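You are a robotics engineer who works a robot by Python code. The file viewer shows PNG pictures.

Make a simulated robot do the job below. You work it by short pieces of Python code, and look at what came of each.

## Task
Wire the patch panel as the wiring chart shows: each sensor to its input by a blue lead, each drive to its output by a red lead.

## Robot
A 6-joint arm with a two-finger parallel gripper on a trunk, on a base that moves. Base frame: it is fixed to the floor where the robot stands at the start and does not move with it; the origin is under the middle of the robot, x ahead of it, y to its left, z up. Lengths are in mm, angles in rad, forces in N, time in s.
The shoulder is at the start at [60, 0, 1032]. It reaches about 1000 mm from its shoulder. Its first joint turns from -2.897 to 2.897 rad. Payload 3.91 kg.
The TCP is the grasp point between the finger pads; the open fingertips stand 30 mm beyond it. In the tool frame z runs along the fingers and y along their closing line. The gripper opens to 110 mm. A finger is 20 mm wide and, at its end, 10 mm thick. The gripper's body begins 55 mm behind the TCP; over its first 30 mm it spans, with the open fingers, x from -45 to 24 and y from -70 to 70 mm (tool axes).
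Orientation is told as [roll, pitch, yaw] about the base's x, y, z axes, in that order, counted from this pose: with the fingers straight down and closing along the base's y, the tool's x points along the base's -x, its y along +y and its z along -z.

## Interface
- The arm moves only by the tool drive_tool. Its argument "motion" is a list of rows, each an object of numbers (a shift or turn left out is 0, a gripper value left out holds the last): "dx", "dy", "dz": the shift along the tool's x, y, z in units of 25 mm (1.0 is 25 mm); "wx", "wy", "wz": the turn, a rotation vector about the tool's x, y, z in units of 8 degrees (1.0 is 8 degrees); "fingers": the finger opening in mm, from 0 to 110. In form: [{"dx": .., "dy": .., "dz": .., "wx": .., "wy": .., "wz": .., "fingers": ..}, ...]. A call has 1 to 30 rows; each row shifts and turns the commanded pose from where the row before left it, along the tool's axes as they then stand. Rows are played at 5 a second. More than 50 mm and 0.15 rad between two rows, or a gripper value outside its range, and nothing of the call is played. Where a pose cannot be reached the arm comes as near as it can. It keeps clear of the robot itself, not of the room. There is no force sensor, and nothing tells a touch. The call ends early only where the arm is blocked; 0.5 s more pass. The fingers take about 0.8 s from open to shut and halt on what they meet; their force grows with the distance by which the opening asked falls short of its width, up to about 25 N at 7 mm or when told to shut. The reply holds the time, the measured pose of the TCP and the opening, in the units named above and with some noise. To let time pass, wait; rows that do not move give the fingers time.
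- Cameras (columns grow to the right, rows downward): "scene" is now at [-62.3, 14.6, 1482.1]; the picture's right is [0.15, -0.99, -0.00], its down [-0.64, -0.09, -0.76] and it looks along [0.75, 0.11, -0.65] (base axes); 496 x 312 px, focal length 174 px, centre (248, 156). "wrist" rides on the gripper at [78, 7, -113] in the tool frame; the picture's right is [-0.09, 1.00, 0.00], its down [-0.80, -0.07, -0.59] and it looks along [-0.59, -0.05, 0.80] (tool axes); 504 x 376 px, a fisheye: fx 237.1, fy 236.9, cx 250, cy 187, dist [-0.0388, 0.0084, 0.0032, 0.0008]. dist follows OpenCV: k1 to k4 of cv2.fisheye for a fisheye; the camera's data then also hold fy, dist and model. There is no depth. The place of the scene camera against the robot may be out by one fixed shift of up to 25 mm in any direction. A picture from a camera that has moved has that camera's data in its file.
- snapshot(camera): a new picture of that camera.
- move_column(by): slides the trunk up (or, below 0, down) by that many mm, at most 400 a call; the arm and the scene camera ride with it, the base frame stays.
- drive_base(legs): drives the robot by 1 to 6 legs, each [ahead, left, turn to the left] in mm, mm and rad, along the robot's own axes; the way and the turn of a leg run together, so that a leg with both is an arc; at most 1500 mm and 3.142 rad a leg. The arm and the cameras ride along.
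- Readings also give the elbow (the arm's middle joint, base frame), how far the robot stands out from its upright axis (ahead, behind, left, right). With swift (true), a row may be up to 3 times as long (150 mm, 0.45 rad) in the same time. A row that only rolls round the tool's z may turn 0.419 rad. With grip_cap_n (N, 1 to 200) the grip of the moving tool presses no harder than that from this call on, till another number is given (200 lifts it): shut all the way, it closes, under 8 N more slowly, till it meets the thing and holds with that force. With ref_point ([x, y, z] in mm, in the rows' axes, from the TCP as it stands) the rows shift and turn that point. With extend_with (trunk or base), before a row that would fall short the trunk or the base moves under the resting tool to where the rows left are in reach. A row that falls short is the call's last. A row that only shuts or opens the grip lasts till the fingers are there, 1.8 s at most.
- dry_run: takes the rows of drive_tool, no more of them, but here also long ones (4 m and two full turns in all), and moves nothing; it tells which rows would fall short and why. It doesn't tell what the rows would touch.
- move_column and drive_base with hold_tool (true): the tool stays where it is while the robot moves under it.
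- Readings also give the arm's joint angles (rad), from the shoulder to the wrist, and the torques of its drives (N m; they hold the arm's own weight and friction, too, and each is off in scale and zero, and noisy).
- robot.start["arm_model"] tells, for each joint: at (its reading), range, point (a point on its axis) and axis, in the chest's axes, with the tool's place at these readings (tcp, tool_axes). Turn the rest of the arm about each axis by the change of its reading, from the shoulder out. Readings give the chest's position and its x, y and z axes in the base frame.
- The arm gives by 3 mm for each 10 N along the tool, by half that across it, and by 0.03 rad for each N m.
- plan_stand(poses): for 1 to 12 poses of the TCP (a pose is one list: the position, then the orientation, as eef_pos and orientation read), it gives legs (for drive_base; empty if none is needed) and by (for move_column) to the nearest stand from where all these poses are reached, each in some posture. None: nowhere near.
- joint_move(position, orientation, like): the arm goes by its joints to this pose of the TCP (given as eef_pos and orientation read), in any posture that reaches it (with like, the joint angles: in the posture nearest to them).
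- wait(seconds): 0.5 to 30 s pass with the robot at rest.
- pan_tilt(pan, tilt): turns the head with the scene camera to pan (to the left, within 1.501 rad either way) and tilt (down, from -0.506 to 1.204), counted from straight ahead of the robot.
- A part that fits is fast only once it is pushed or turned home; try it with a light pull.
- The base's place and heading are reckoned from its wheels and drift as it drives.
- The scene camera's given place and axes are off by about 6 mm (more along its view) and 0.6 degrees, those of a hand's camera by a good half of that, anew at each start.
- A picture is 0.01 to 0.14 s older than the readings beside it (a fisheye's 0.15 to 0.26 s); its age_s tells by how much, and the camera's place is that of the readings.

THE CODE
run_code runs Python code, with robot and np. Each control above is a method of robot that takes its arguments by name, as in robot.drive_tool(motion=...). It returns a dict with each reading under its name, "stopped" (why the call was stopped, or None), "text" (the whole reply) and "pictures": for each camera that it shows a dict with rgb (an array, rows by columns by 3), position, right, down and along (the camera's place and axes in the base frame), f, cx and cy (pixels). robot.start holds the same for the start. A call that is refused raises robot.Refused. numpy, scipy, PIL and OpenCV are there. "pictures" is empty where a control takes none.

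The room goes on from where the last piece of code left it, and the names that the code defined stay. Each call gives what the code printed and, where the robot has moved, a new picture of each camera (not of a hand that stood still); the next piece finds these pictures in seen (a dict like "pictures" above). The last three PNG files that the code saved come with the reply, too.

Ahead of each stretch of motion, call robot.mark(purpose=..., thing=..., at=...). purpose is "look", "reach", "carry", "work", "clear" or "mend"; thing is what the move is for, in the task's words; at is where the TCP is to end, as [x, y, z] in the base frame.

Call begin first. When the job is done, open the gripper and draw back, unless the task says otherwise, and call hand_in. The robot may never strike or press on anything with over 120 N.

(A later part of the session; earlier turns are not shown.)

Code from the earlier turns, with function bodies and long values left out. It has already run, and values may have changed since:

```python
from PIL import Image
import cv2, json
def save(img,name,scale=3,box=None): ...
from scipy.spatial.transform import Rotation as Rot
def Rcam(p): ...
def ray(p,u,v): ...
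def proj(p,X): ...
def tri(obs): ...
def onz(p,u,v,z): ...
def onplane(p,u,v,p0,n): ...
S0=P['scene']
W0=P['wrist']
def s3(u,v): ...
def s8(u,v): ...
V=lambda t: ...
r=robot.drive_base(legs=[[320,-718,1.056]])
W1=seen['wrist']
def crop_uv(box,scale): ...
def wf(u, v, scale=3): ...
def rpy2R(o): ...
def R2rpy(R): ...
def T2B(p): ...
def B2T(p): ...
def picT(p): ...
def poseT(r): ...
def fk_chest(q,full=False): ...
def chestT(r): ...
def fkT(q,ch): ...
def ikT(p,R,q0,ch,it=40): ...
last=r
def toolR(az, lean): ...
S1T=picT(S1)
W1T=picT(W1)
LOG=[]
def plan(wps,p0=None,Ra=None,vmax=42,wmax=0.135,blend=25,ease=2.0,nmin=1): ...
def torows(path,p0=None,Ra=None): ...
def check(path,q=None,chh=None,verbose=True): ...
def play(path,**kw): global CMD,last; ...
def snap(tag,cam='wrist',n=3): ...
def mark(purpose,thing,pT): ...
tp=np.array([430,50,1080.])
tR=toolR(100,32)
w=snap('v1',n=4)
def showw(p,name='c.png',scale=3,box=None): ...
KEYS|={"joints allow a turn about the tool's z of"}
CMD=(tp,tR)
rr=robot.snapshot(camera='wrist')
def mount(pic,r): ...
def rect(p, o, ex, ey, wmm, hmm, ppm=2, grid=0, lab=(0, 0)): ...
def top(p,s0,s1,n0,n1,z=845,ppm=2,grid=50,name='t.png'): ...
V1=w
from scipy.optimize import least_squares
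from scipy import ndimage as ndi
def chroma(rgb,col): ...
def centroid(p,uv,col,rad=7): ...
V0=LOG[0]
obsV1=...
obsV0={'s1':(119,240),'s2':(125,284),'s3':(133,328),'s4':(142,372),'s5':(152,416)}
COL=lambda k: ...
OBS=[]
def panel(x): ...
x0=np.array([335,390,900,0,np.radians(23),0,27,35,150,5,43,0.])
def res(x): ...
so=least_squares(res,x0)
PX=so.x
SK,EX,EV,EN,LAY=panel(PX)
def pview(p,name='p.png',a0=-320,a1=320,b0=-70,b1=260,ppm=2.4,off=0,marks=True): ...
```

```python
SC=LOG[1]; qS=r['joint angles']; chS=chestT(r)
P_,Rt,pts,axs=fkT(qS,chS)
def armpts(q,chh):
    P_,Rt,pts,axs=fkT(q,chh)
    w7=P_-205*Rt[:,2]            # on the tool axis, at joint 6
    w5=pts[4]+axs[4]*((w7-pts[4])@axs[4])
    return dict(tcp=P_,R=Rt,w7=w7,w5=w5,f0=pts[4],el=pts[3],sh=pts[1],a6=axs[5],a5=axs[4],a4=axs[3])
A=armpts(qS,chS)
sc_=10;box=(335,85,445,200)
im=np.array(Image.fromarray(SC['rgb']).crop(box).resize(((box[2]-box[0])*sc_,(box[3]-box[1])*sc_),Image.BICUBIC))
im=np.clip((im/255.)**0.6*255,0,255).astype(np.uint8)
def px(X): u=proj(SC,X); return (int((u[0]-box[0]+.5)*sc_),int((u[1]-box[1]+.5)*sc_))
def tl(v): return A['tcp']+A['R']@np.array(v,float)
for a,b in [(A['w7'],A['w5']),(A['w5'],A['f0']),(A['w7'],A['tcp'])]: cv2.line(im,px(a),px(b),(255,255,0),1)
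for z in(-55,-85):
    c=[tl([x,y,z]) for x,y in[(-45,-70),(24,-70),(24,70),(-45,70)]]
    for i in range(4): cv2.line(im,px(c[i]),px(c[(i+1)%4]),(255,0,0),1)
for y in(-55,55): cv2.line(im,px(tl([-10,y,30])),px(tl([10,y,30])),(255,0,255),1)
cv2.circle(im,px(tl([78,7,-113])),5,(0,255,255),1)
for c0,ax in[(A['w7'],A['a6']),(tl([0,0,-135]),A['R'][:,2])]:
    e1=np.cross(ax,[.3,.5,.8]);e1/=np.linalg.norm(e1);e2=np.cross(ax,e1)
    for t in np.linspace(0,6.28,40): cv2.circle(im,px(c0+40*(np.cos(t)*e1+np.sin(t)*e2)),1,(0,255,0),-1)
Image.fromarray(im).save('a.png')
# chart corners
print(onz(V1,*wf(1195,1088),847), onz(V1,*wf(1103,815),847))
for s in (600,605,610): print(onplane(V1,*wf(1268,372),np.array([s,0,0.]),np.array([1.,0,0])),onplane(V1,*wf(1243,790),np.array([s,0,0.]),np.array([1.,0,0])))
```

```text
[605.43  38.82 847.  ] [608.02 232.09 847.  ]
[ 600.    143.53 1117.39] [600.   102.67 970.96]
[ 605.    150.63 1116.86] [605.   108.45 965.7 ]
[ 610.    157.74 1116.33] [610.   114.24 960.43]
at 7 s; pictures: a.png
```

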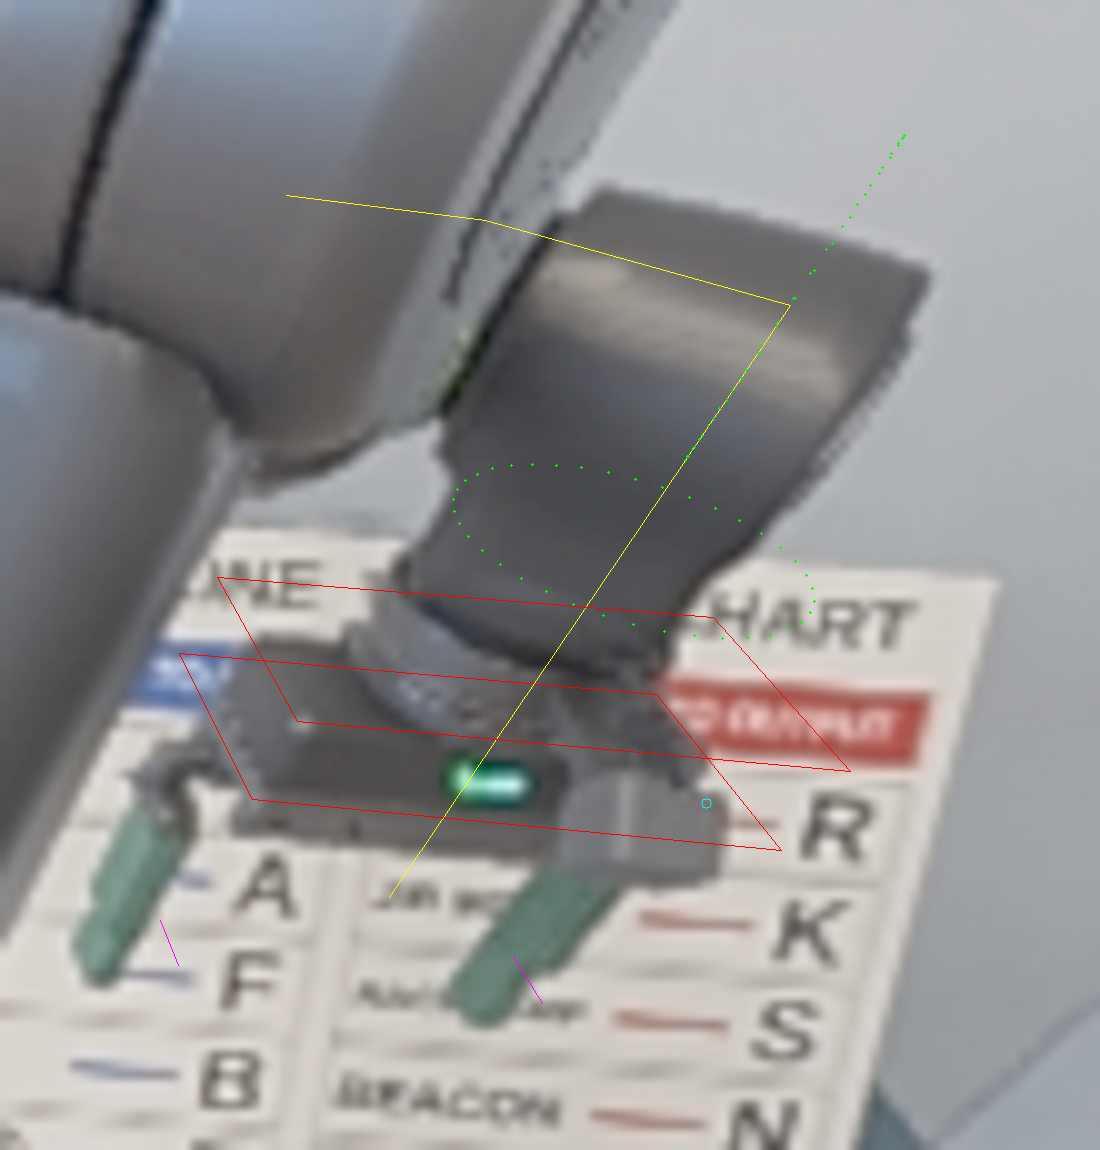

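```python
print('cab',tri([(V1,*wf(103,668)),(S1T,*s3(522,466)),(picT(S0),*s3(648,492))]))
print('cab back',tri([(S1T,*s3(610,337)),(picT(S0),*s3(482,392))]))
ZT=847.
def boxd(X,c,R,h):
    q=np.abs((X-c)@R)-h; return np.linalg.norm(np.maximum(q,0),axis=-1)+np.minimum(q.max(-1),0)
def obst(X):
    a=np.array([820,39,847.]);b=np.array([820,160,1120.]);u=(b-a)/np.linalg.norm(b-a);Rc=np.array([[1,0,0],u,np.cross([1,0,0],u)]).T
    d={}
    d['chart']=boxd(X,(a+b)/2,Rc,np.array([215,np.linalg.norm(b-a)/2,8]))
    # strut behind the chart: wedge
    d['strut']=np.maximum.reduce([np.abs(X[:,0]-820)-150,(X-np.array([0,235,847.]))@np.array([0,.963,.27]),-(X-a)@np.array([0,u[2],-u[1]]),X[:,2]-1100])
    q=X-PX[:3]
    d['panel']=np.maximum.reduce([q@EN,np.abs(q@EX)-315,X[:,2]-1112,365-X[:,1],X[:,1]-560])
    d['table']=np.maximum(X[:,2]-ZT,-10-X[:,1])
    d['cab']=np.maximum.reduce([X[:,0]+15,110-X[:,1],X[:,2]-1040])
    d['wall']=610-X[:,1]
    return d
def spheres(q,chh,p=None,R=None):
    A=armpts(q,chh);out=[]
    if p is None: p,R=A['tcp'],A['R']
    def seg(a,b,r,n,name):
        for t in np.linspace(0,1,n): out.append((a+t*(b-a),r,name))
    seg(A['el'],A['f0'],75,3,'elbow');seg(A['f0'],A['w5'],45,7,'forearm');seg(A['sh'],A['el'],65,6,'upper')
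    d=A['w7']-A['w5'];d/=np.linalg.norm(d)
    seg(A['w5']-10*d,A['w7']+5*d,45,4,'wrist');seg(A['w7'],p-125*R[:,2],40,4,'wrist')
    for x in(-45,24):
        for y in(-70,-35,0,35,70):
            for z in(-55,-85,-110): out.append((p+R@np.array([x,y,z]),0,'body'))
    out.append((p+R@np.array([86,7,-119]),24,'cam'))
    return np.array([o[0] for o in out]),np.array([o[1] for o in out]),[o[2] for o in out]
def clear(path,q=None,chh=None,verbose=True,thr=60):
    chh=chh or chestT(last); qs,worst=check(path,q,chh,verbose); best={}
    for i,(qq,(p,R,f)) in enumerate(zip(qs,path)):
        X,rad,nm=spheres(qq,chh,p,R)
        for k,d in obst(X).items():
            j=np.argmin(d-rad)
            if k not in best or d[j]-rad[j]<best[k][0]: best[k]=(round(float(d[j]-rad[j])),nm[j],i)
    if verbose: print(' clear',{k:v for k,v in best.items() if v[0]<thr})
    return qs,worst,best
LEAN=45.; RP=6.
def gpoint(lean,clr=1.5):
    l=np.radians(lean); h=RP-clr
    a=np.array([10,0,30-h/np.cos(l)]); b=np.array([10-h/np.sin(l),0,30]); return (a+b)/2
def grasp_pose(c,az,lean=LEAN,back=5.5,clr=1.5):
    # c: centre of the plug body; G lies 'back' mm behind it
    d=np.array([np.cos(np.radians(az)),np.sin(np.radians(az)),0]);R=toolR(az,lean);G=gpoint(lean,clr)
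    return np.asarray(c)-back*d-R@G,R
gp,gR=grasp_pose([352,253,853],176)
pre=gp-70*gR[:,2]+np.array([0,0,15])
path=plan([(pre,gR,30),(gp,gR,None)])
qs,_,_=clear(path)
```

```text
cab (array([-61.36, 162.95, 956.47]), [10.04540794464141, 13.293932889598146, 7.2389046766313765])
cab back (array([-60.99, 623.77, 946.03]), [4.068824246886505, 4.068824246886717])
rows 14 ik err 0.0002 max dq [0.07 0.09 0.   0.1  0.19 0.09 0.33] 
 qmin [-0.05 -0.    0.    1.24  0.18  0.58 -2.1 ] 
 qmax [ 0.22  0.96  0.    2.02  0.87  1.27 -0.3 ] 
 qend [ 0.12  0.96  0.    1.25  0.87  1.18 -2.1 ]
 clear {'chart': (2, 'wrist', 8), 'panel': (54, 'body', 13), 'table': (29, 'cam', 13)}
at 7 s; pictures: none, as the robot has not moved
```

```python
def obst(X,_o=obst):
    d=_o(X); d['cab']=np.maximum.reduce([X[:,0]+45,120-X[:,1],X[:,2]-970]); return d
for c,az in [([352,253,853],176),([362,212,853],177),([220,210,853],143),([197,180,853],146),([456,285,853],103),([496,298,853],98),([532,297,853],86),([568,297,853],84)]:
    gp,gR=grasp_pose(c,az); print(c,az)
    path=plan([(gp+np.array([0,0,45]),gR,30),(gp,gR,None)])
    qs,wst,b=clear(path,verbose=False); print('  path',{k:v for k,v in b.items() if v[0]<60},len(path),qs[-1])
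    qs,wst,b=clear(path[-1:],q=qs[-1],verbose=False); print('  end',{k:v for k,v in b.items() if v[0]<60})
```

```text
[352, 253, 853] 176
  path {'chart': (43, 'wrist', 9), 'panel': (54, 'body', 13), 'table': (29, 'cam', 13)} 14 [ 0.12  0.96  0.    1.25  0.87  1.18 -2.1 ]
  end {'panel': (54, 'body', 0), 'table': (29, 'cam', 0)}
[362, 212, 853] 177
  path {'chart': (32, 'wrist', 9), 'table': (29, 'cam', 13)} 14 [ 0.15  0.92  0.    1.37  0.87  1.16 -2.18]
  end {'chart': (58, 'wrist', 0), 'table': (29, 'cam', 0)}
[220, 210, 853] 143
  path {'table': (29, 'cam', 10)} 11 [-0.16  0.78  0.    1.66  1.42  0.53 -2.02]
  end {'table': (29, 'cam', 0)}
[197, 180, 853] 146
  path {'table': (29, 'cam', 10)} 11 [-0.2   0.76  0.    1.71  1.48  0.53 -2.09]
  end {'table': (29, 'cam', 0)}
[456, 285, 853] 103
  path {'table': (29, 'cam', 9)} 10 [ 0.2   0.81  0.    1.59  1.54  0.31 -1.86]
  end {'table': (29, 'cam', 0)}
[496, 298, 853] 98
  path {'chart': (41, 'wrist', 8), 'table': (29, 'cam', 9)} 10 [ 0.24  0.83  0.    1.54  1.47  0.28 -1.75]
  end {'chart': (41, 'wrist', 0), 'table': (29, 'cam', 0)}
[532, 297, 853] 86
  path {'chart': (30, 'body', 6), 'table': (29, 'cam', 10)} 11 [ 0.26  0.82  0.    1.55  1.58  0.15 -1.73]
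  end {'chart': (31, 'wrist', 0), 'table': (29, 'cam', 0)}
[568, 297, 853] 84
  path {'chart': (6, 'body', 6), 'strut': (39, 'body', 9), 'table': (29, 'cam', 10)} 11 [ 0.31  0.84  0.    1.52  1.47  0.16 -1.62]
  end {'chart': (9, 'wrist', 0), 'strut': (39, 'body', 0), 'table': (29, 'cam', 0)}
at 7 s; pictures: none, as the robot has not moved
```

```python
MOUNTS=[mount(W0,robot.start),mount(W1,r),mount(seen['wrist'],last)]
def snap(tag,cam='wrist',n=3):
    ims=[]
    for i in range(n):
        r_=robot.snapshot(camera=cam); p=picT(r_['pictures'][cam]); ims.append(p['rgb'].astype(np.float32)); raw=r_['pictures'][cam]
    p['frgb']=np.mean(ims,0); p['rgb']=np.clip(p['frgb']+.5,0,255).astype(np.uint8)
    p['tag']=tag;p['cam']=cam;p['cmd']=CMD;p['gap']=last['finger_gap'];p['q']=last['joint angles'];p['meas']=poseT(last)
    if cam=='wrist': MOUNTS.append(mount(raw,last))
    LOG.append(p);return p
gp,gR=grasp_pose([352,253,853],176)
pre=gp+np.array([0,0,45])
mark('reach','blue lead, first plug',gp)
play(plan([(pre,gR,32)]))
w=snap('pre1'); showw(w); top(w,200,500,150,400,z=853,ppm=5,grid=10*5,name='t.png');
```

```text
t 10.2 at [370.52 251.31 920.6 ] err [-1.07 -0.32 -1.18] rot err deg [-0.28  0.11 -0.13] gap 31.9 q [0.117, 0.881, 0.0, 1.258, 0.85, 1.225, -2.032]
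at 10 s; pictures: scene, wrist, c.png, t.png
```

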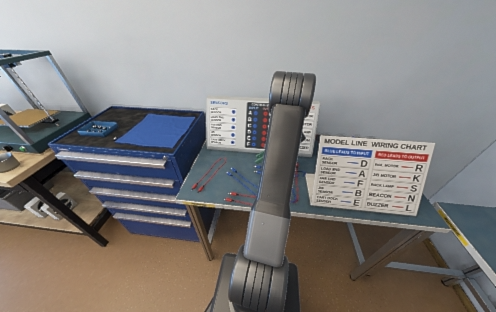

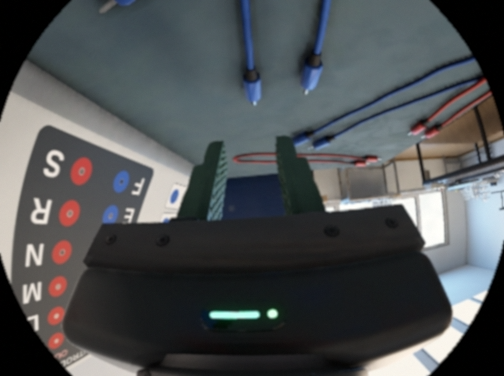

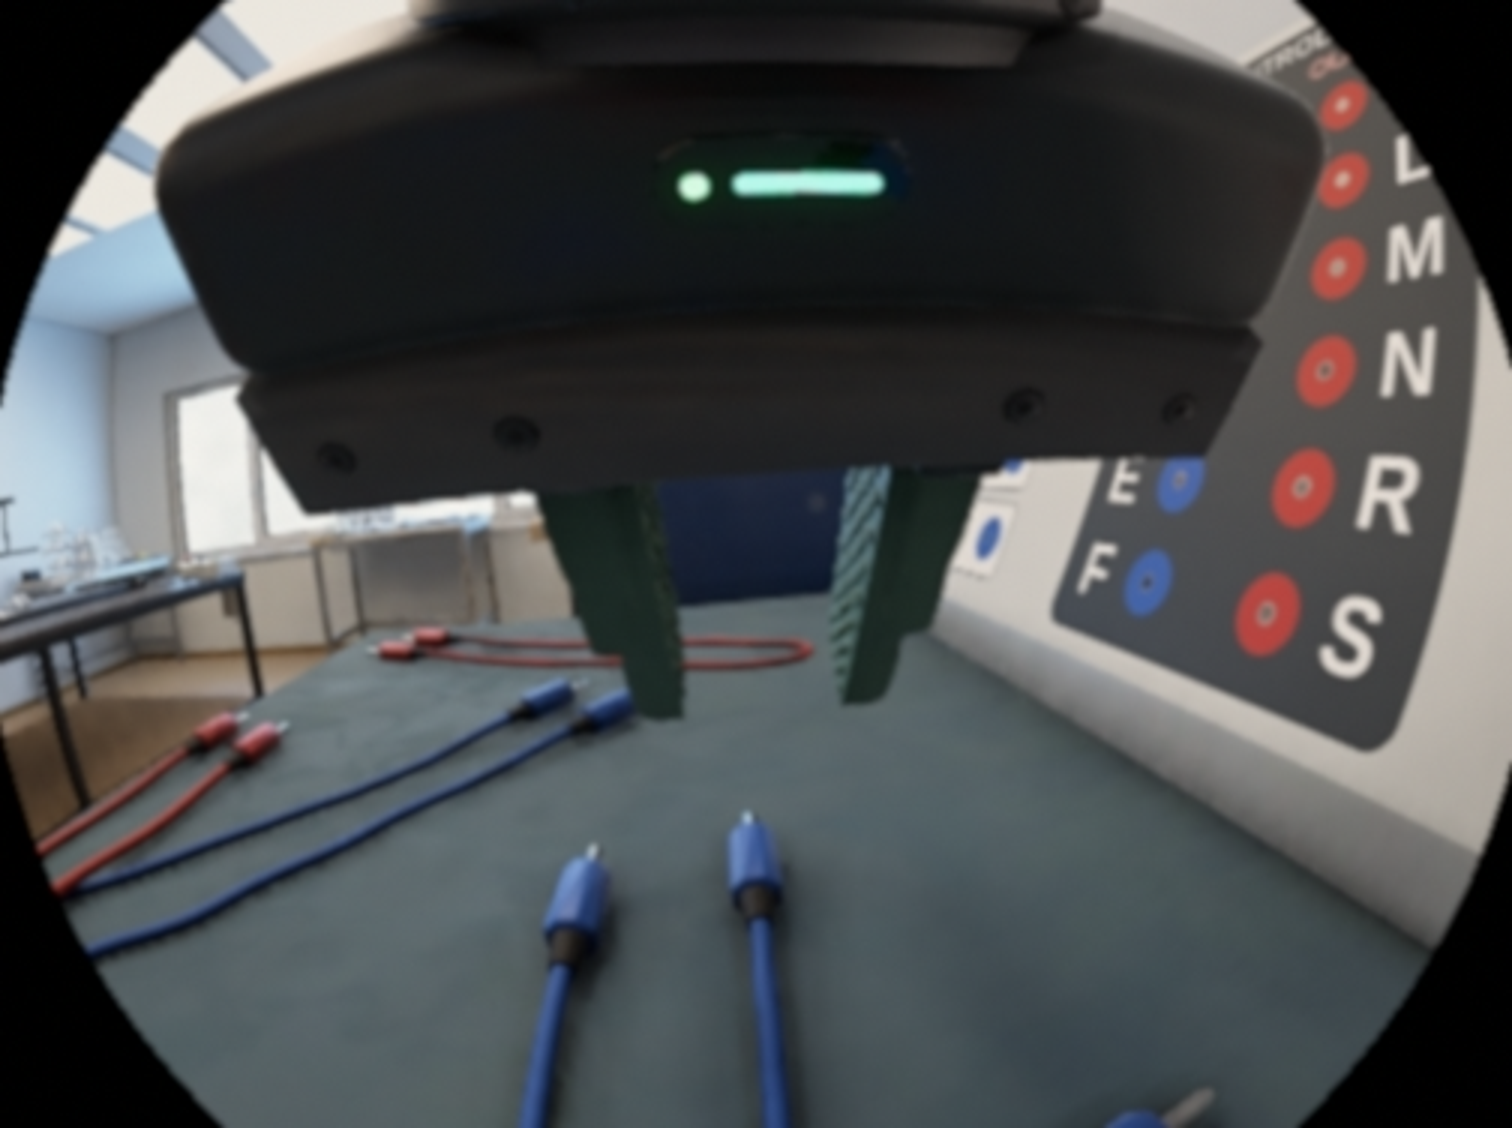

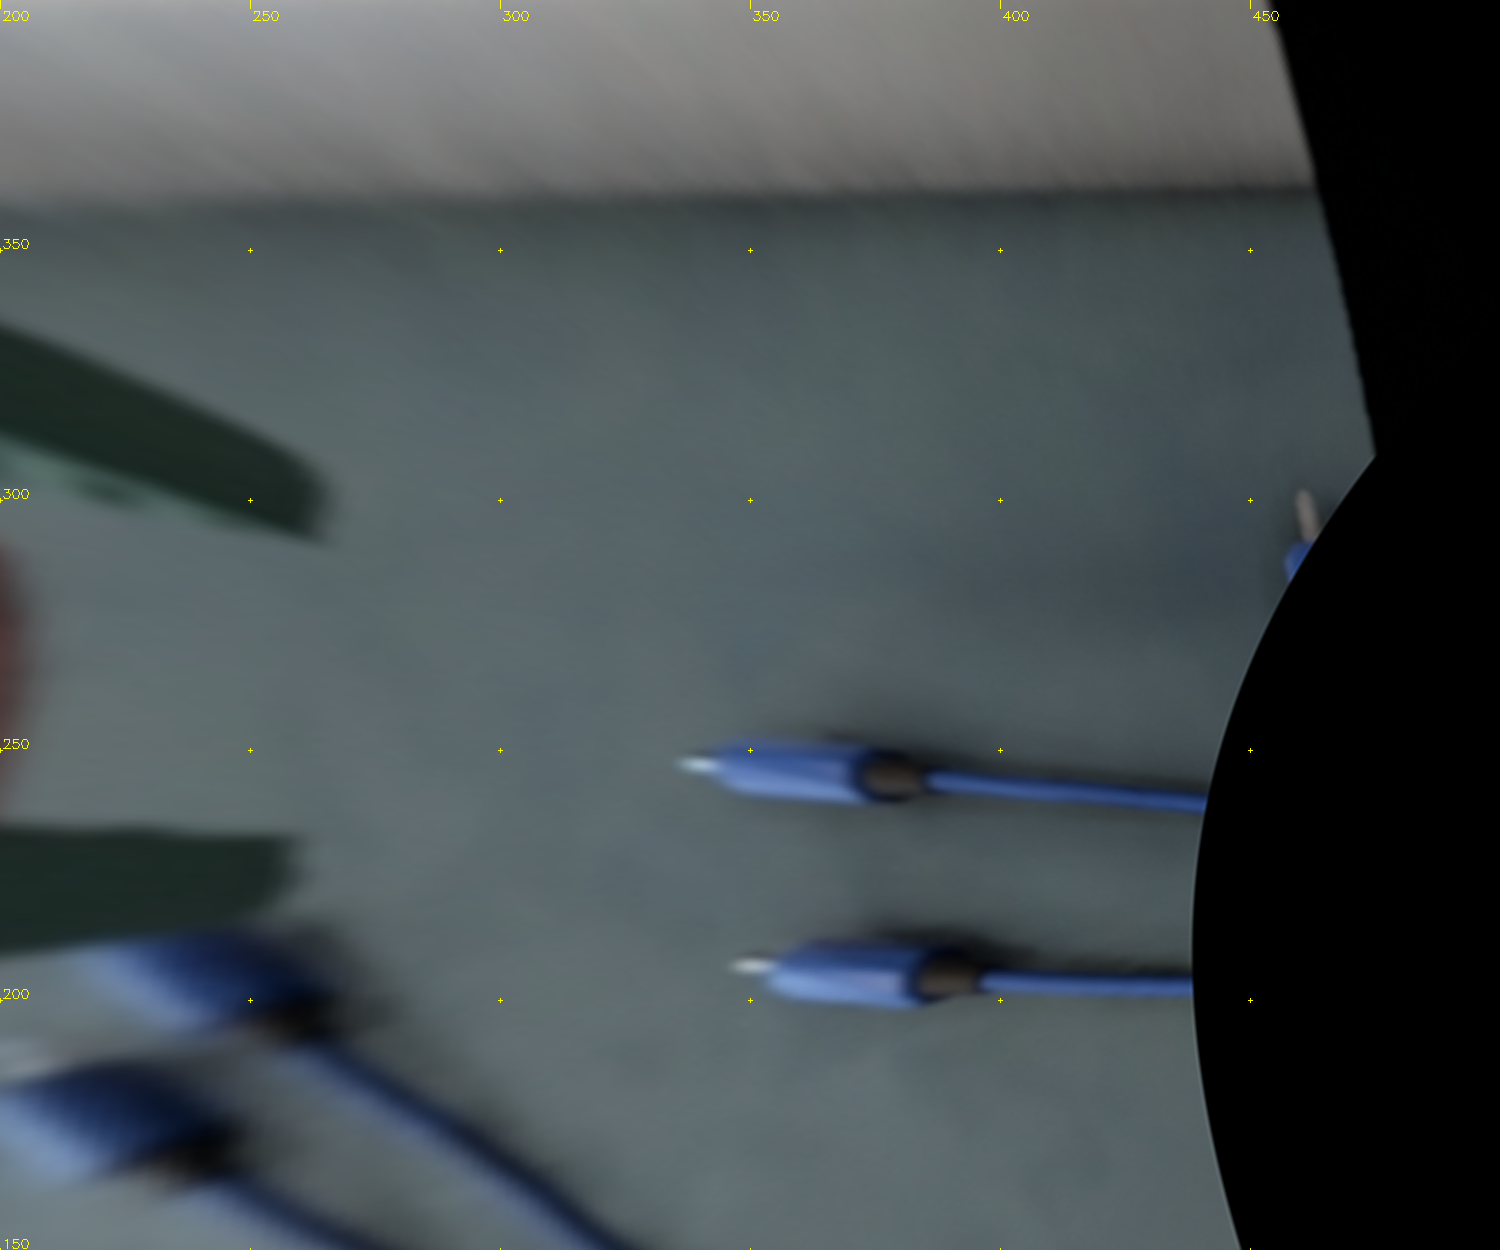

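```python
sc=snap('chart','scene',n=8); save(sc['rgb'],'a.png',11,(305,128,440,225))
V2=w
def gam(im,g=0.7): return np.clip((im/255.)**g*255,0,255).astype(np.uint8)
def showw(p,name='c.png',scale=3,box=None,g=1):
    save(gam(p['rgb'][::-1,::-1],g),name,scale,box)
showw(w,'c.png',10,(160,200,310,330),.7); showw(w,'d.png',8,(310,130,480,260),.8)
```

```text
at 10 s; pictures: a.png, c.png, d.png
```

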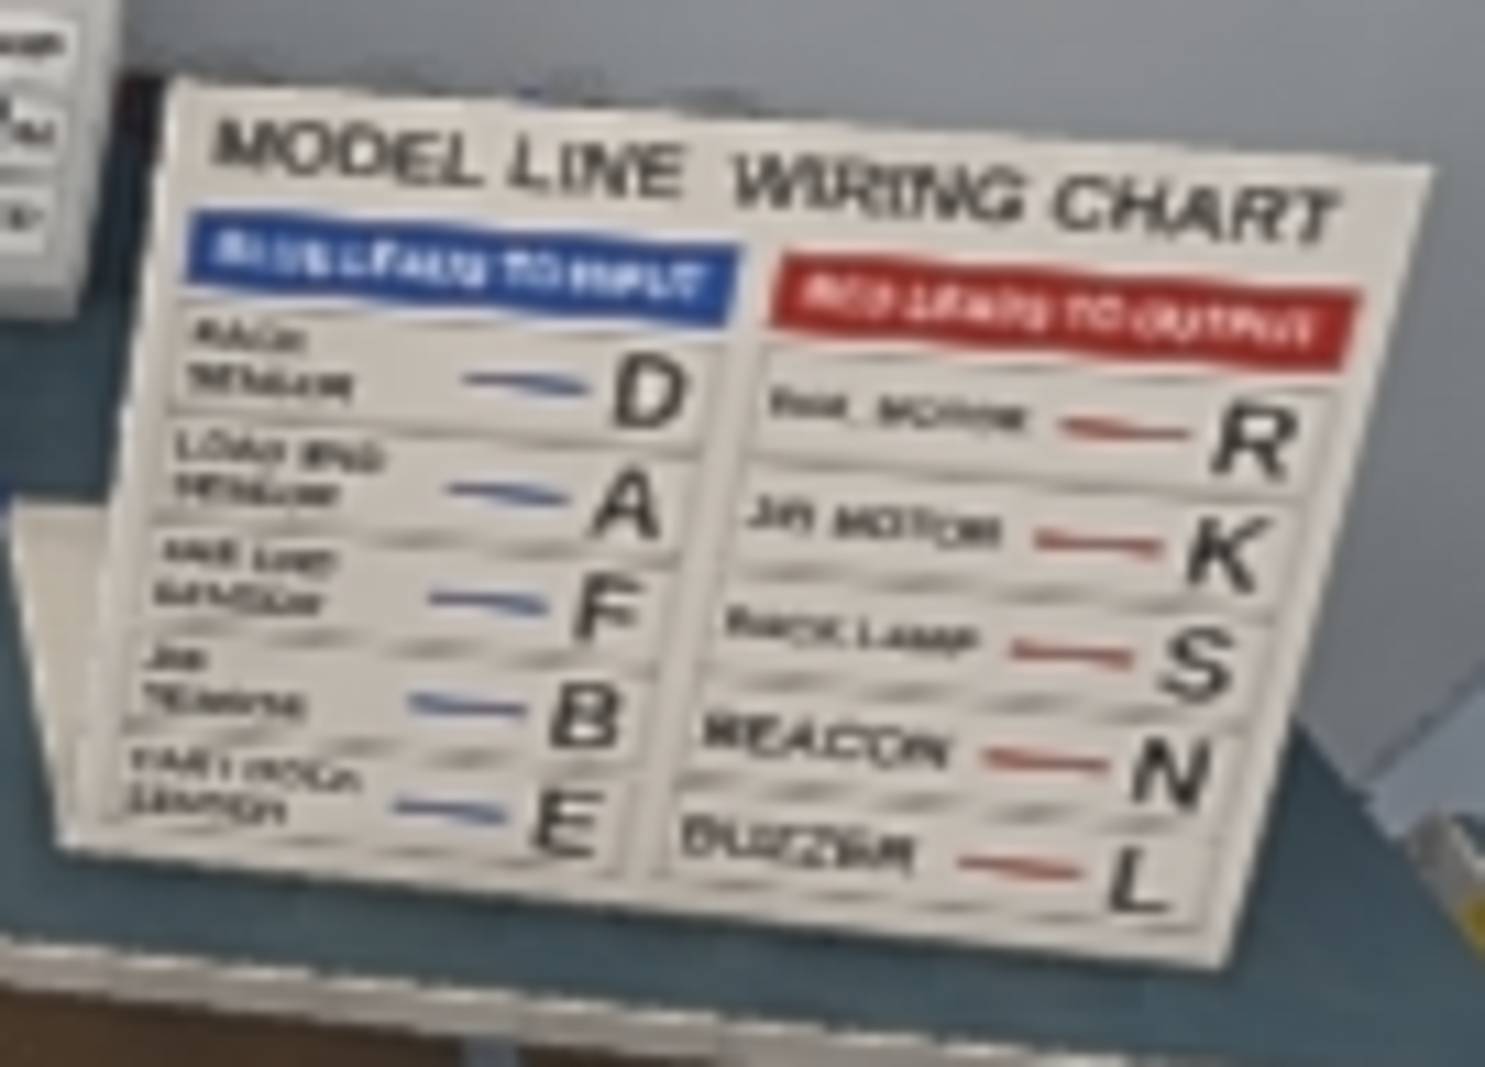

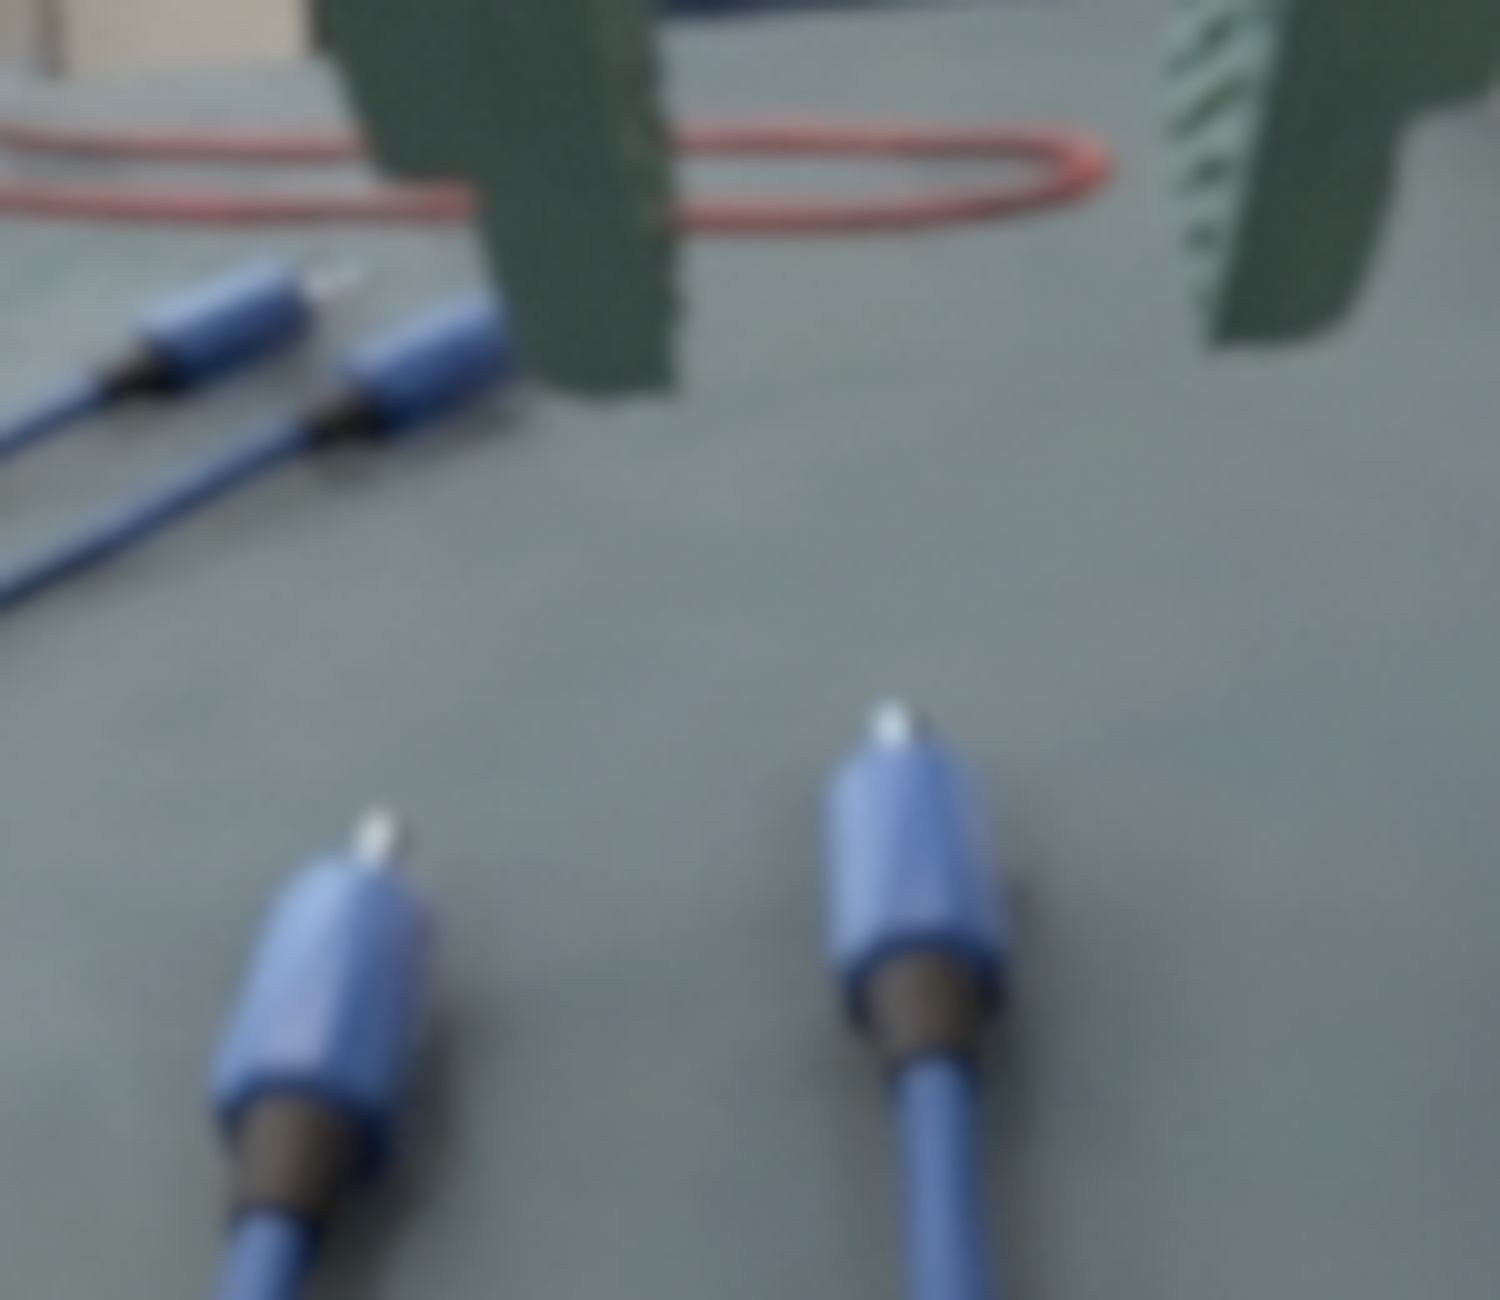

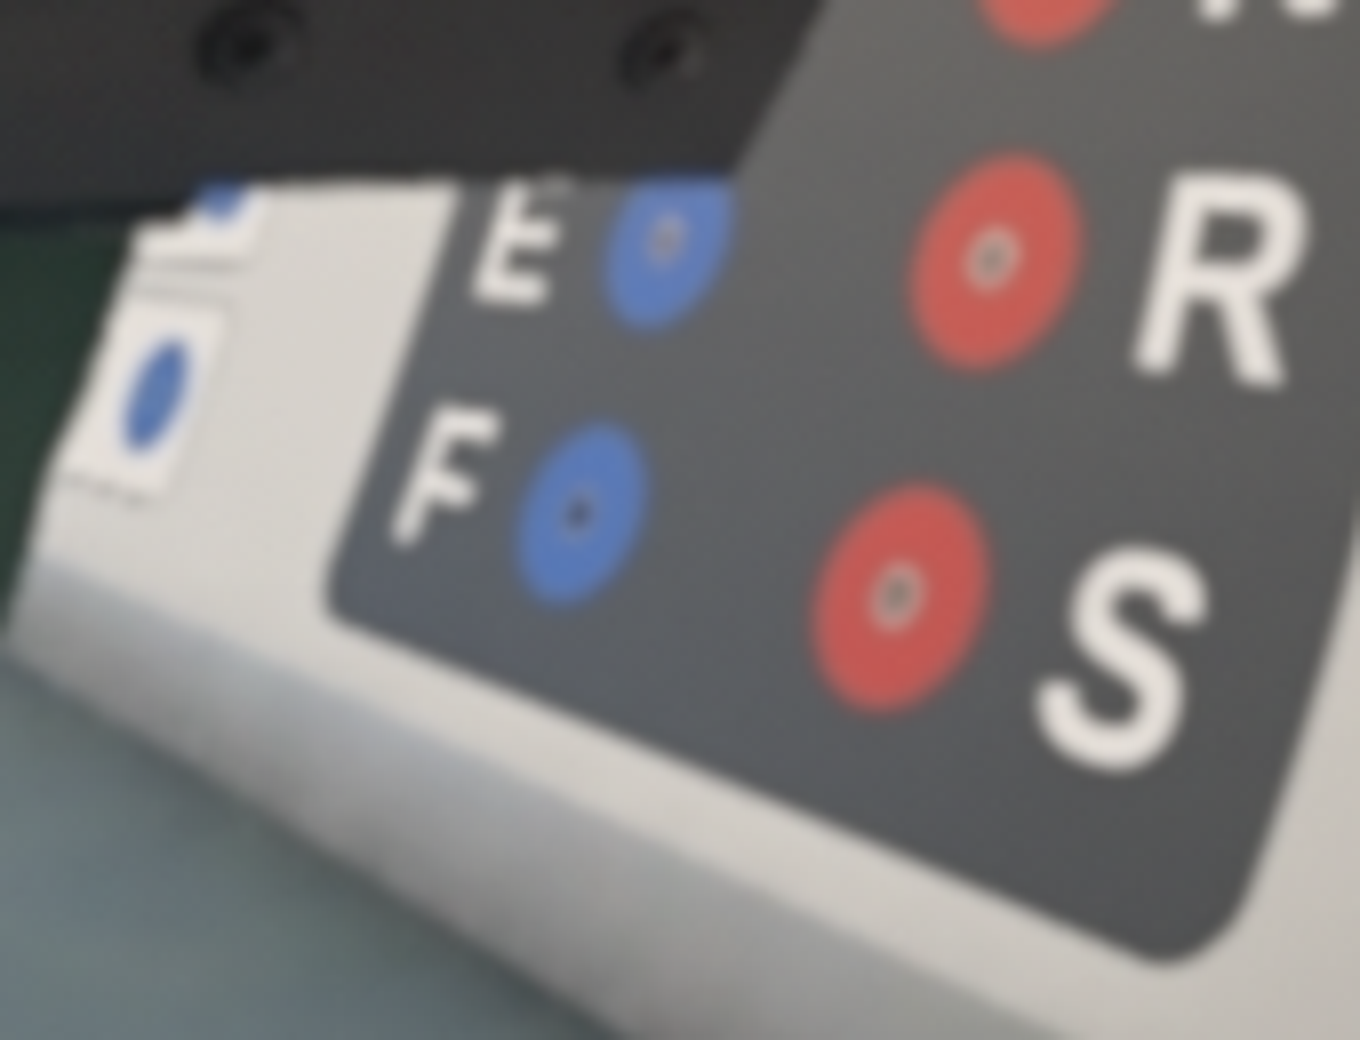

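```python
def Mnom():
    return np.mean([m[0] for m in MOUNTS],0), Rot.from_matrix([m[1] for m in MOUNTS]).mean().as_matrix()
print(Mnom())
CAL=np.zeros(6)   # correction of the camera in its own axes: shift, turn
def cal(p,c=None):
    c=CAL if c is None else c
    q={k:v for k,v in p.items()};R=Rcam(p)
    q['position']=p['position']+R@c[:3]; R2=R@Rot.from_rotvec(c[3:6]).as_matrix(); q['right'],q['down'],q['along']=R2.T
    return q
def toolpose(p):
    mp,mR=Mnom();R=Rcam(p)@mR.T; return p['position']-R@mp,R
def intool(p=None,c=None):
    mp,mR=Mnom();q=dict(p or V2);q['position']=mp;q['right'],q['down'],q['along']=mR.T; return cal(q,c)
def samp(img,uv):
    return ndi.map_coordinates(img,[uv[...,1],uv[...,0]],order=1,mode='constant',cval=0)
def findsock(p,k,search=8,dbg=False):
    pc=cal(p);S=SK[k];v=pc['position']-S;dist=np.linalg.norm(v)
    if v@EN/dist<0.25: return None
    uv=proj(pc,S)
    if not(8<uv[0]<496 and 8<uv[1]<368) or np.hypot(uv[0]-250,uv[1]-187)>250: return None
    c=chroma(p.get('frgb',p['rgb']),COL(k))
    g=np.arange(-26,26.1,.5);X=S+g[None,:,None]*EX+g[:,None,None]*EV;I=samp(c,proj(pc,X))
    rr=np.hypot(*np.meshgrid(g,g));ker=((rr<10)&(rr>4))/((rr<10)&(rr>4)).sum()-((rr>13)&(rr<16))/((rr>13)&(rr<16)).sum()
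    sc=cv2.filter2D(I.astype(np.float32),-1,ker.astype(np.float32),borderType=cv2.BORDER_REPLICATE);sc[rr>search]=-1e9
    j,i=np.unravel_index(sc.argmax(),sc.shape);ctr=np.array([g[i],g[j]])
    if sc[j,i]<25: return None
    for it in range(2):
        ang=np.linspace(0,2*np.pi,48,endpoint=False);rad=np.arange(5,17.1,.25);D=np.stack([np.cos(ang),np.sin(ang)],-1)
        ab=ctr+D[:,None,:]*rad[None,:,None];pr=samp(c,proj(pc,S+ab[...,:1]*EX+ab[...,1:]*EV))
        hi=pr[:,(rad>=6)&(rad<=8)].mean(1);lo=pr[:,(rad>=15)].mean(1);H=np.percentile(hi,75);Lo=np.median(lo)
        E=[]
        for a in range(48):
            if abs(hi[a]-H)>.3*(H-Lo) or abs(lo[a]-Lo)>.2*(H-Lo): continue
            m=(hi[a]+lo[a])/2;idx=np.where((pr[a,:-1]>=m)&(pr[a,1:]<m)&(rad[:-1]>7))[0]
            if len(idx)!=1: continue
            t=idx[0];E.append(ctr+D[a]*(rad[t]+.25*(pr[a,t]-m)/(pr[a,t]-pr[a,t+1])))
        if len(E)<24: return None
        E=np.array(E);f=least_squares(lambda x:np.linalg.norm(E-x[:2],axis=1)-x[2],[*ctr,11],loss='cauchy',f_scale=.25);ctr=f.x[:2]
    good=(np.abs(f.fun)<.6).sum()
    if dbg: print(k,ctr,round(f.x[2],2),len(E),good,round(f.fun.std(),2))
    if good<30 or not 9.5<f.x[2]<13: return None
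    return proj(pc,S+ctr[0]*EX+ctr[1]*EV),ctr,f.x[2],good
USED=set()
def addobs(p,search=8,dbg=False):
    global OBS
    OBS=[o for o in OBS if o[0] is not p];out={}
    for k in SK:
        if k in USED: continue
        f=findsock(p,k,search,dbg)
        if f: OBS.append((p,k,f[0]));out[k]=f[1].round(1).tolist()
    return out
print(addobs(V2,12,True)); print(addobs(V1,8,True))
fc=crop_uv((160,200),10)
def wfc(u,v,box,scale): a,b=crop_uv(box,scale)(u,v); return np.array([503-a,375-b])
it=intool()
for y in(-16,16):
    for x in (10,-10): print(x,y,503-proj(it,[x,y,30])[0],375-proj(it,[x,y,30])[1])
print(fc(680,397),fc(1208,352))
for y in(-55,55):
    for x in (10,-10): print(x,y,503-proj(it,[x,y,30])[0],375-proj(it,[x,y,30])[1])
showw(V1,'c.png',14,(135,195,195,255),.6);showw(V1,'d.png',14,(315,180,375,240),.6)
```

```text
(array([  79.21,    6.98, -112.41]), array([[-0.09, -0.8 , -0.59],
       [ 1.  , -0.07, -0.05],
       [-0.  , -0.6 ,  0.8 ]]))
F [13.5   0.98] 10.88 48 48 0.18
E [13.08  0.49] 11.05 45 36 0.7
S [12.22  1.36] 10.9 48 48 0.08
R [11.84  0.93] 11.02 48 48 0.05
N [11.49  0.77] 11.04 48 48 0.07
M [11.14  0.59] 11.03 48 48 0.1
L [10.88  0.45] 11.1 48 48 0.16
K [10.36  0.73] 11.3 48 48 0.21
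{'F': [13.5, 1.0], 'E': [13.1, 0.5], 'S': [12.2, 1.4], 'R': [11.8, 0.9], 'N': [11.5, 0.8], 'M': [11.1, 0.6], 'L': [10.9, 0.5], 'K': [10.4, 0.7]}
F [0.01 0.  ] 11.43 48 48 0.09
E [-0.01 -0.02] 11.44 48 48 0.12
D [0.03 0.16] 11.49 48 48 0.1
C [0.01 0.25] 11.52 45 39 0.41
S [ 0.04 -0.03] 11.39 48 48 0.08
R [ 0.03 -0.11] 11.39 48 48 0.12
N [ 0.04 -0.04] 11.43 48 48 0.07
M [ 0.06 -0.01] 11.42 48 48 0.09
s5 [0.25 0.53] 10.62 40 40 0.16
d5 [-0.13  0.03] 10.67 48 48 0.05
s4 [-0.24 -0.  ] 10.87 48 48 0.09
d4 [-0.04 -0.09] 10.73 48 48 0.04
s3 [-0.53  0.4 ] 10.81 48 48 0.1
d3 [-0.1  -0.35] 10.76 48 48 0.05
{'F': [0.0, 0.0], 'E': [-0.0, -0.0], 'D': [0.0, 0.2], 'C': [0.0, 0.3], 'S': [0.0, -0.0], 'R': [0.0, -0.1], 'N': [0.0, -0.0], 'M': [0.1, -0.0], 's5': [0.3, 0.5], 'd5': [-0.1, 0.0], 's4': [-0.2, -0.0], 'd4': [-0.0, -0.1], 's3': [-0.5, 0.4], 'd3': [-0.1, -0.3]}
10 -16 278.11517862072617 229.29198223862286
-10 -16 274.15988619354704 204.40746131169143
10 16 230.4123064469698 233.04947246772443
-10 16 229.32699577197633 207.7120326061055
(227.55, 239.25) (280.35, 234.75)
10 -55 332.0525300390837 223.44958590867432
-10 -55 325.32934058445665 200.04202707788633
10 55 174.25432435227867 235.78559913060548
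-10 55 176.41923338786341 210.98679750400933
at 10 s; pictures: c.png, d.png
```

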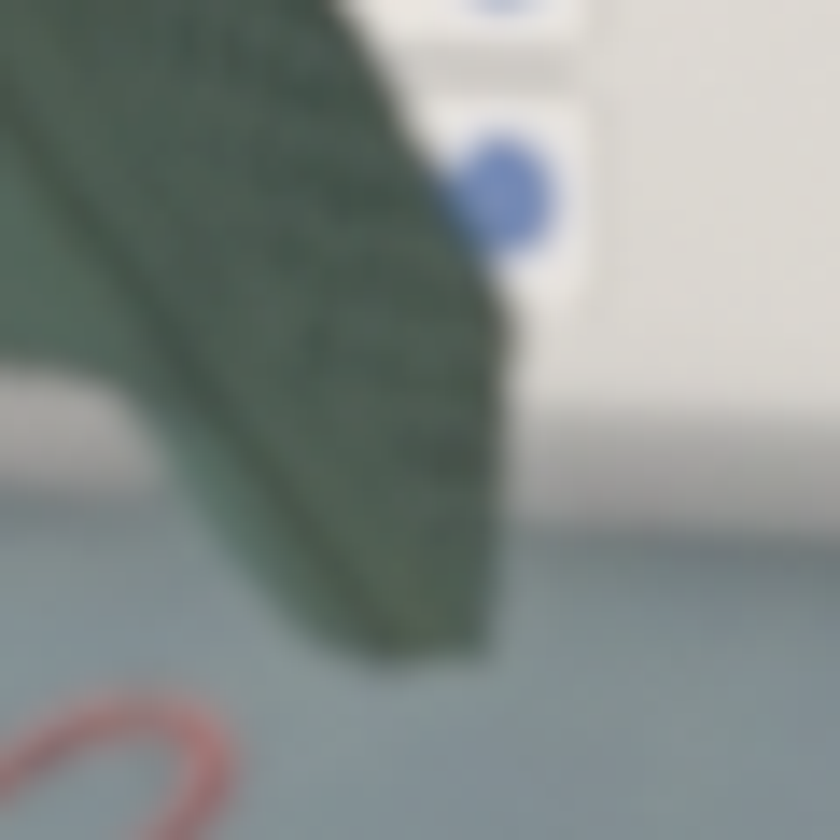

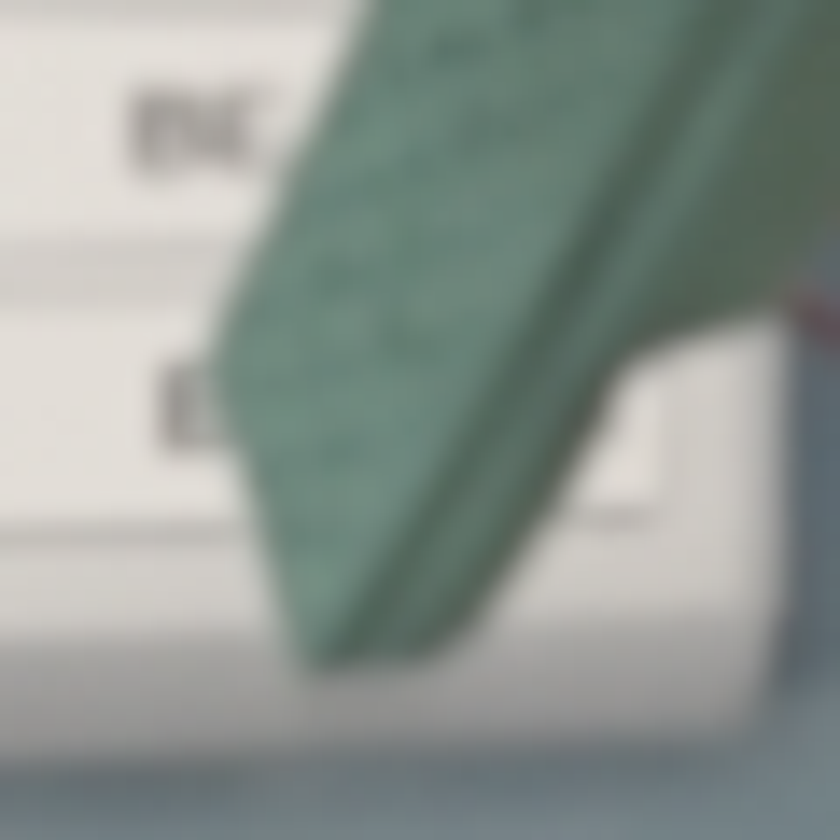

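```python
FING=[(55,1,10,wfc(490,660,(135,195),14)),(55,1,-10,wfc(522,325,(135,195),14)),(55,-1,10,wfc(305,678,(315,180),14)),(55,-1,-10,wfc(205,365,(315,180),14)),
      (16,1,10,wfc(680,397,(160,200),10)),(16,-1,10,wfc(1208,352,(160,200),10))]
def BA(usef=1.0,verbose=True,pose_sd=(0.25,0.0008)):
    global PX,CAL,SK,EX,EV,EN,LAY,FX
    pics=[];
    for o in OBS:
        if not any(o[0] is p for p in pics): pics.append(o[0])
    grp=[([o[1] for o in OBS if o[0] is p],np.array([o[2] for o in OBS if o[0] is p])) for p in pics]
    mp,mR=Mnom();base={k:V2[k] for k in('f','fy','cx','cy','dist','model')}
    slim=[dict(base,position=p['position'],right=p['right'],down=p['down'],along=p['along']) for p in pics]
    tc=dict(base,position=mp,right=mR[:,0],down=mR[:,1],along=mR[:,2])
    def res(x):
        Sx=panel(x[:12])[0];c=x[12:18];f=x[18:21];out=[]
        for i,(p,(ks,uv)) in enumerate(zip(slim,grp)):
            e=x[21+6*i:27+6*i]
            out.append(((proj(cal(p,c+e),np.array([Sx[k] for k in ks]))-uv)/0.15).ravel())
            out.append(np.r_[e[:3]/pose_sd[0],e[3:]/pose_sd[1]])
        t=cal(tc,c)
        out.append(np.concatenate([(proj(t,[xx*f[2]/10,sg*(g+f[0]),30+f[1]])-uv)/0.6*usef for g,sg,xx,uv in FING]))
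        out.append(np.r_[c[:3]/np.array([3,3,6]),c[3:]/0.007,x[5]/0.002,x[11]/.3,(f[0]-.5)/1,f[1]/2,(f[2]-10)/.7])
        return np.concatenate(out)
    x0=np.r_[PX,CAL,0.5,0,10,np.zeros(6*len(pics))]
    so=least_squares(res,x0,x_scale='jac',loss='soft_l1',f_scale=2);x=so.x
    PX=x[:12];CAL=x[12:18];FX=x[18:21];SK,EX,EV,EN,LAY=panel(PX)
    sd=np.sqrt(np.diag(np.linalg.inv(so.jac.T@so.jac)))
    if verbose:
        print('rms',np.sqrt(np.mean(so.fun**2)).round(2),'n',len(pics));print('panel',PX[:3],np.degrees(PX[3:6]),PX[6:],'sd',sd[:3]);print('cal',CAL[:3],np.degrees(CAL[3:]),'sd',sd[12:15],np.degrees(sd[15:18]));print('fing',FX,sd[18:21])
        print('pose res',[(p['tag'],x[21+6*i:24+6*i].round(1).tolist()) for i,p in enumerate(pics)][-4:])
    return so
so=BA(0.01); so=BA(1)
addobs(V2);addobs(V1);so=BA(1)
b8=(190,150);b10=(160,200)
for nm,a,b in [('tip far',wfc(205,936,b8,8),wfc(892,703,b10,10)),('tip near',wfc(208,1056,b8,8),wfc(380,815,b10,10)),('boot far',wfc(412,955,b8,8),wfc(937,1075,b10,10)),('boot near',wfc(440,1080,b8,8),wfc(270,1232,b10,10))]:
    print(nm,tri([(cal(V1),*a),(cal(V2),*b)]))
```

```text
rms 0.56 n 3
panel [346.73 387.74 902.42] [ 0.25 25.01  0.18] [ 27.5   35.72 152.73   2.63  44.01  -0.26] sd [1.51 1.78 2.71]
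cal [-6.05  1.81  5.28] [-0.49  0.13  0.21] sd [1.43 2.57 1.75] [0.09 0.22 0.13]
fing [ 0.5  0.  10. ] [1.  2.  0.7]
pose res [('start', [0.0, 0.2, -0.1]), ('pre1', [0.1, -0.0, 0.1]), ('v1', [-0.1, -0.1, -0.0])]
rms 0.88 n 3
panel [345.19 381.07 902.37] [ 0.21 24.89  0.05] [ 27.09  35.23 149.92   2.75  43.34  -0.14] sd [1.41 0.87 1.12]
cal [-0.69  1.39  8.14] [-0.3   0.13  0.09] sd [0.47 1.01 1.35] [0.08 0.16 0.09]
fing [1.03 1.62 9.33] [0.34 1.72 0.21]
pose res [('start', [0.1, 0.1, -0.1]), ('pre1', [-0.1, 0.1, 0.2]), ('v1', [-0.3, -0.3, -0.1])]
rms 0.91 n 3
panel [345.33 380.58 902.34] [ 0.16 24.91 -0.  ] [ 27.03  35.14 149.7    2.43  43.36  -0.17] sd [1.4  0.75 1.15]
cal [-0.69  1.08  8.57] [-0.33  0.13  0.06] sd [0.47 1.03 1.34] [0.08 0.16 0.08]
fing [0.99 1.96 9.33] [0.34 1.75 0.21]
pose res [('start', [0.1, 0.1, -0.1]), ('pre1', [-0.1, 0.1, 0.2]), ('v1', [-0.3, -0.3, -0.1])]
tip far (array([329.11, 249.29, 855.57]), [0.8250457723987386, 0.8250457723988002])
tip near (array([339.45, 209.41, 855.55]), [1.1880341116499857, 1.188034111649959])
boot far (array([377.44, 246.61, 854.76]), [1.5870051442315323, 1.5870051442314534])
boot near (array([389.2 , 206.58, 855.47]), [1.4428813180934599, 1.44288131809345])
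at 10 s; pictures: none, as the robot has not moved
```

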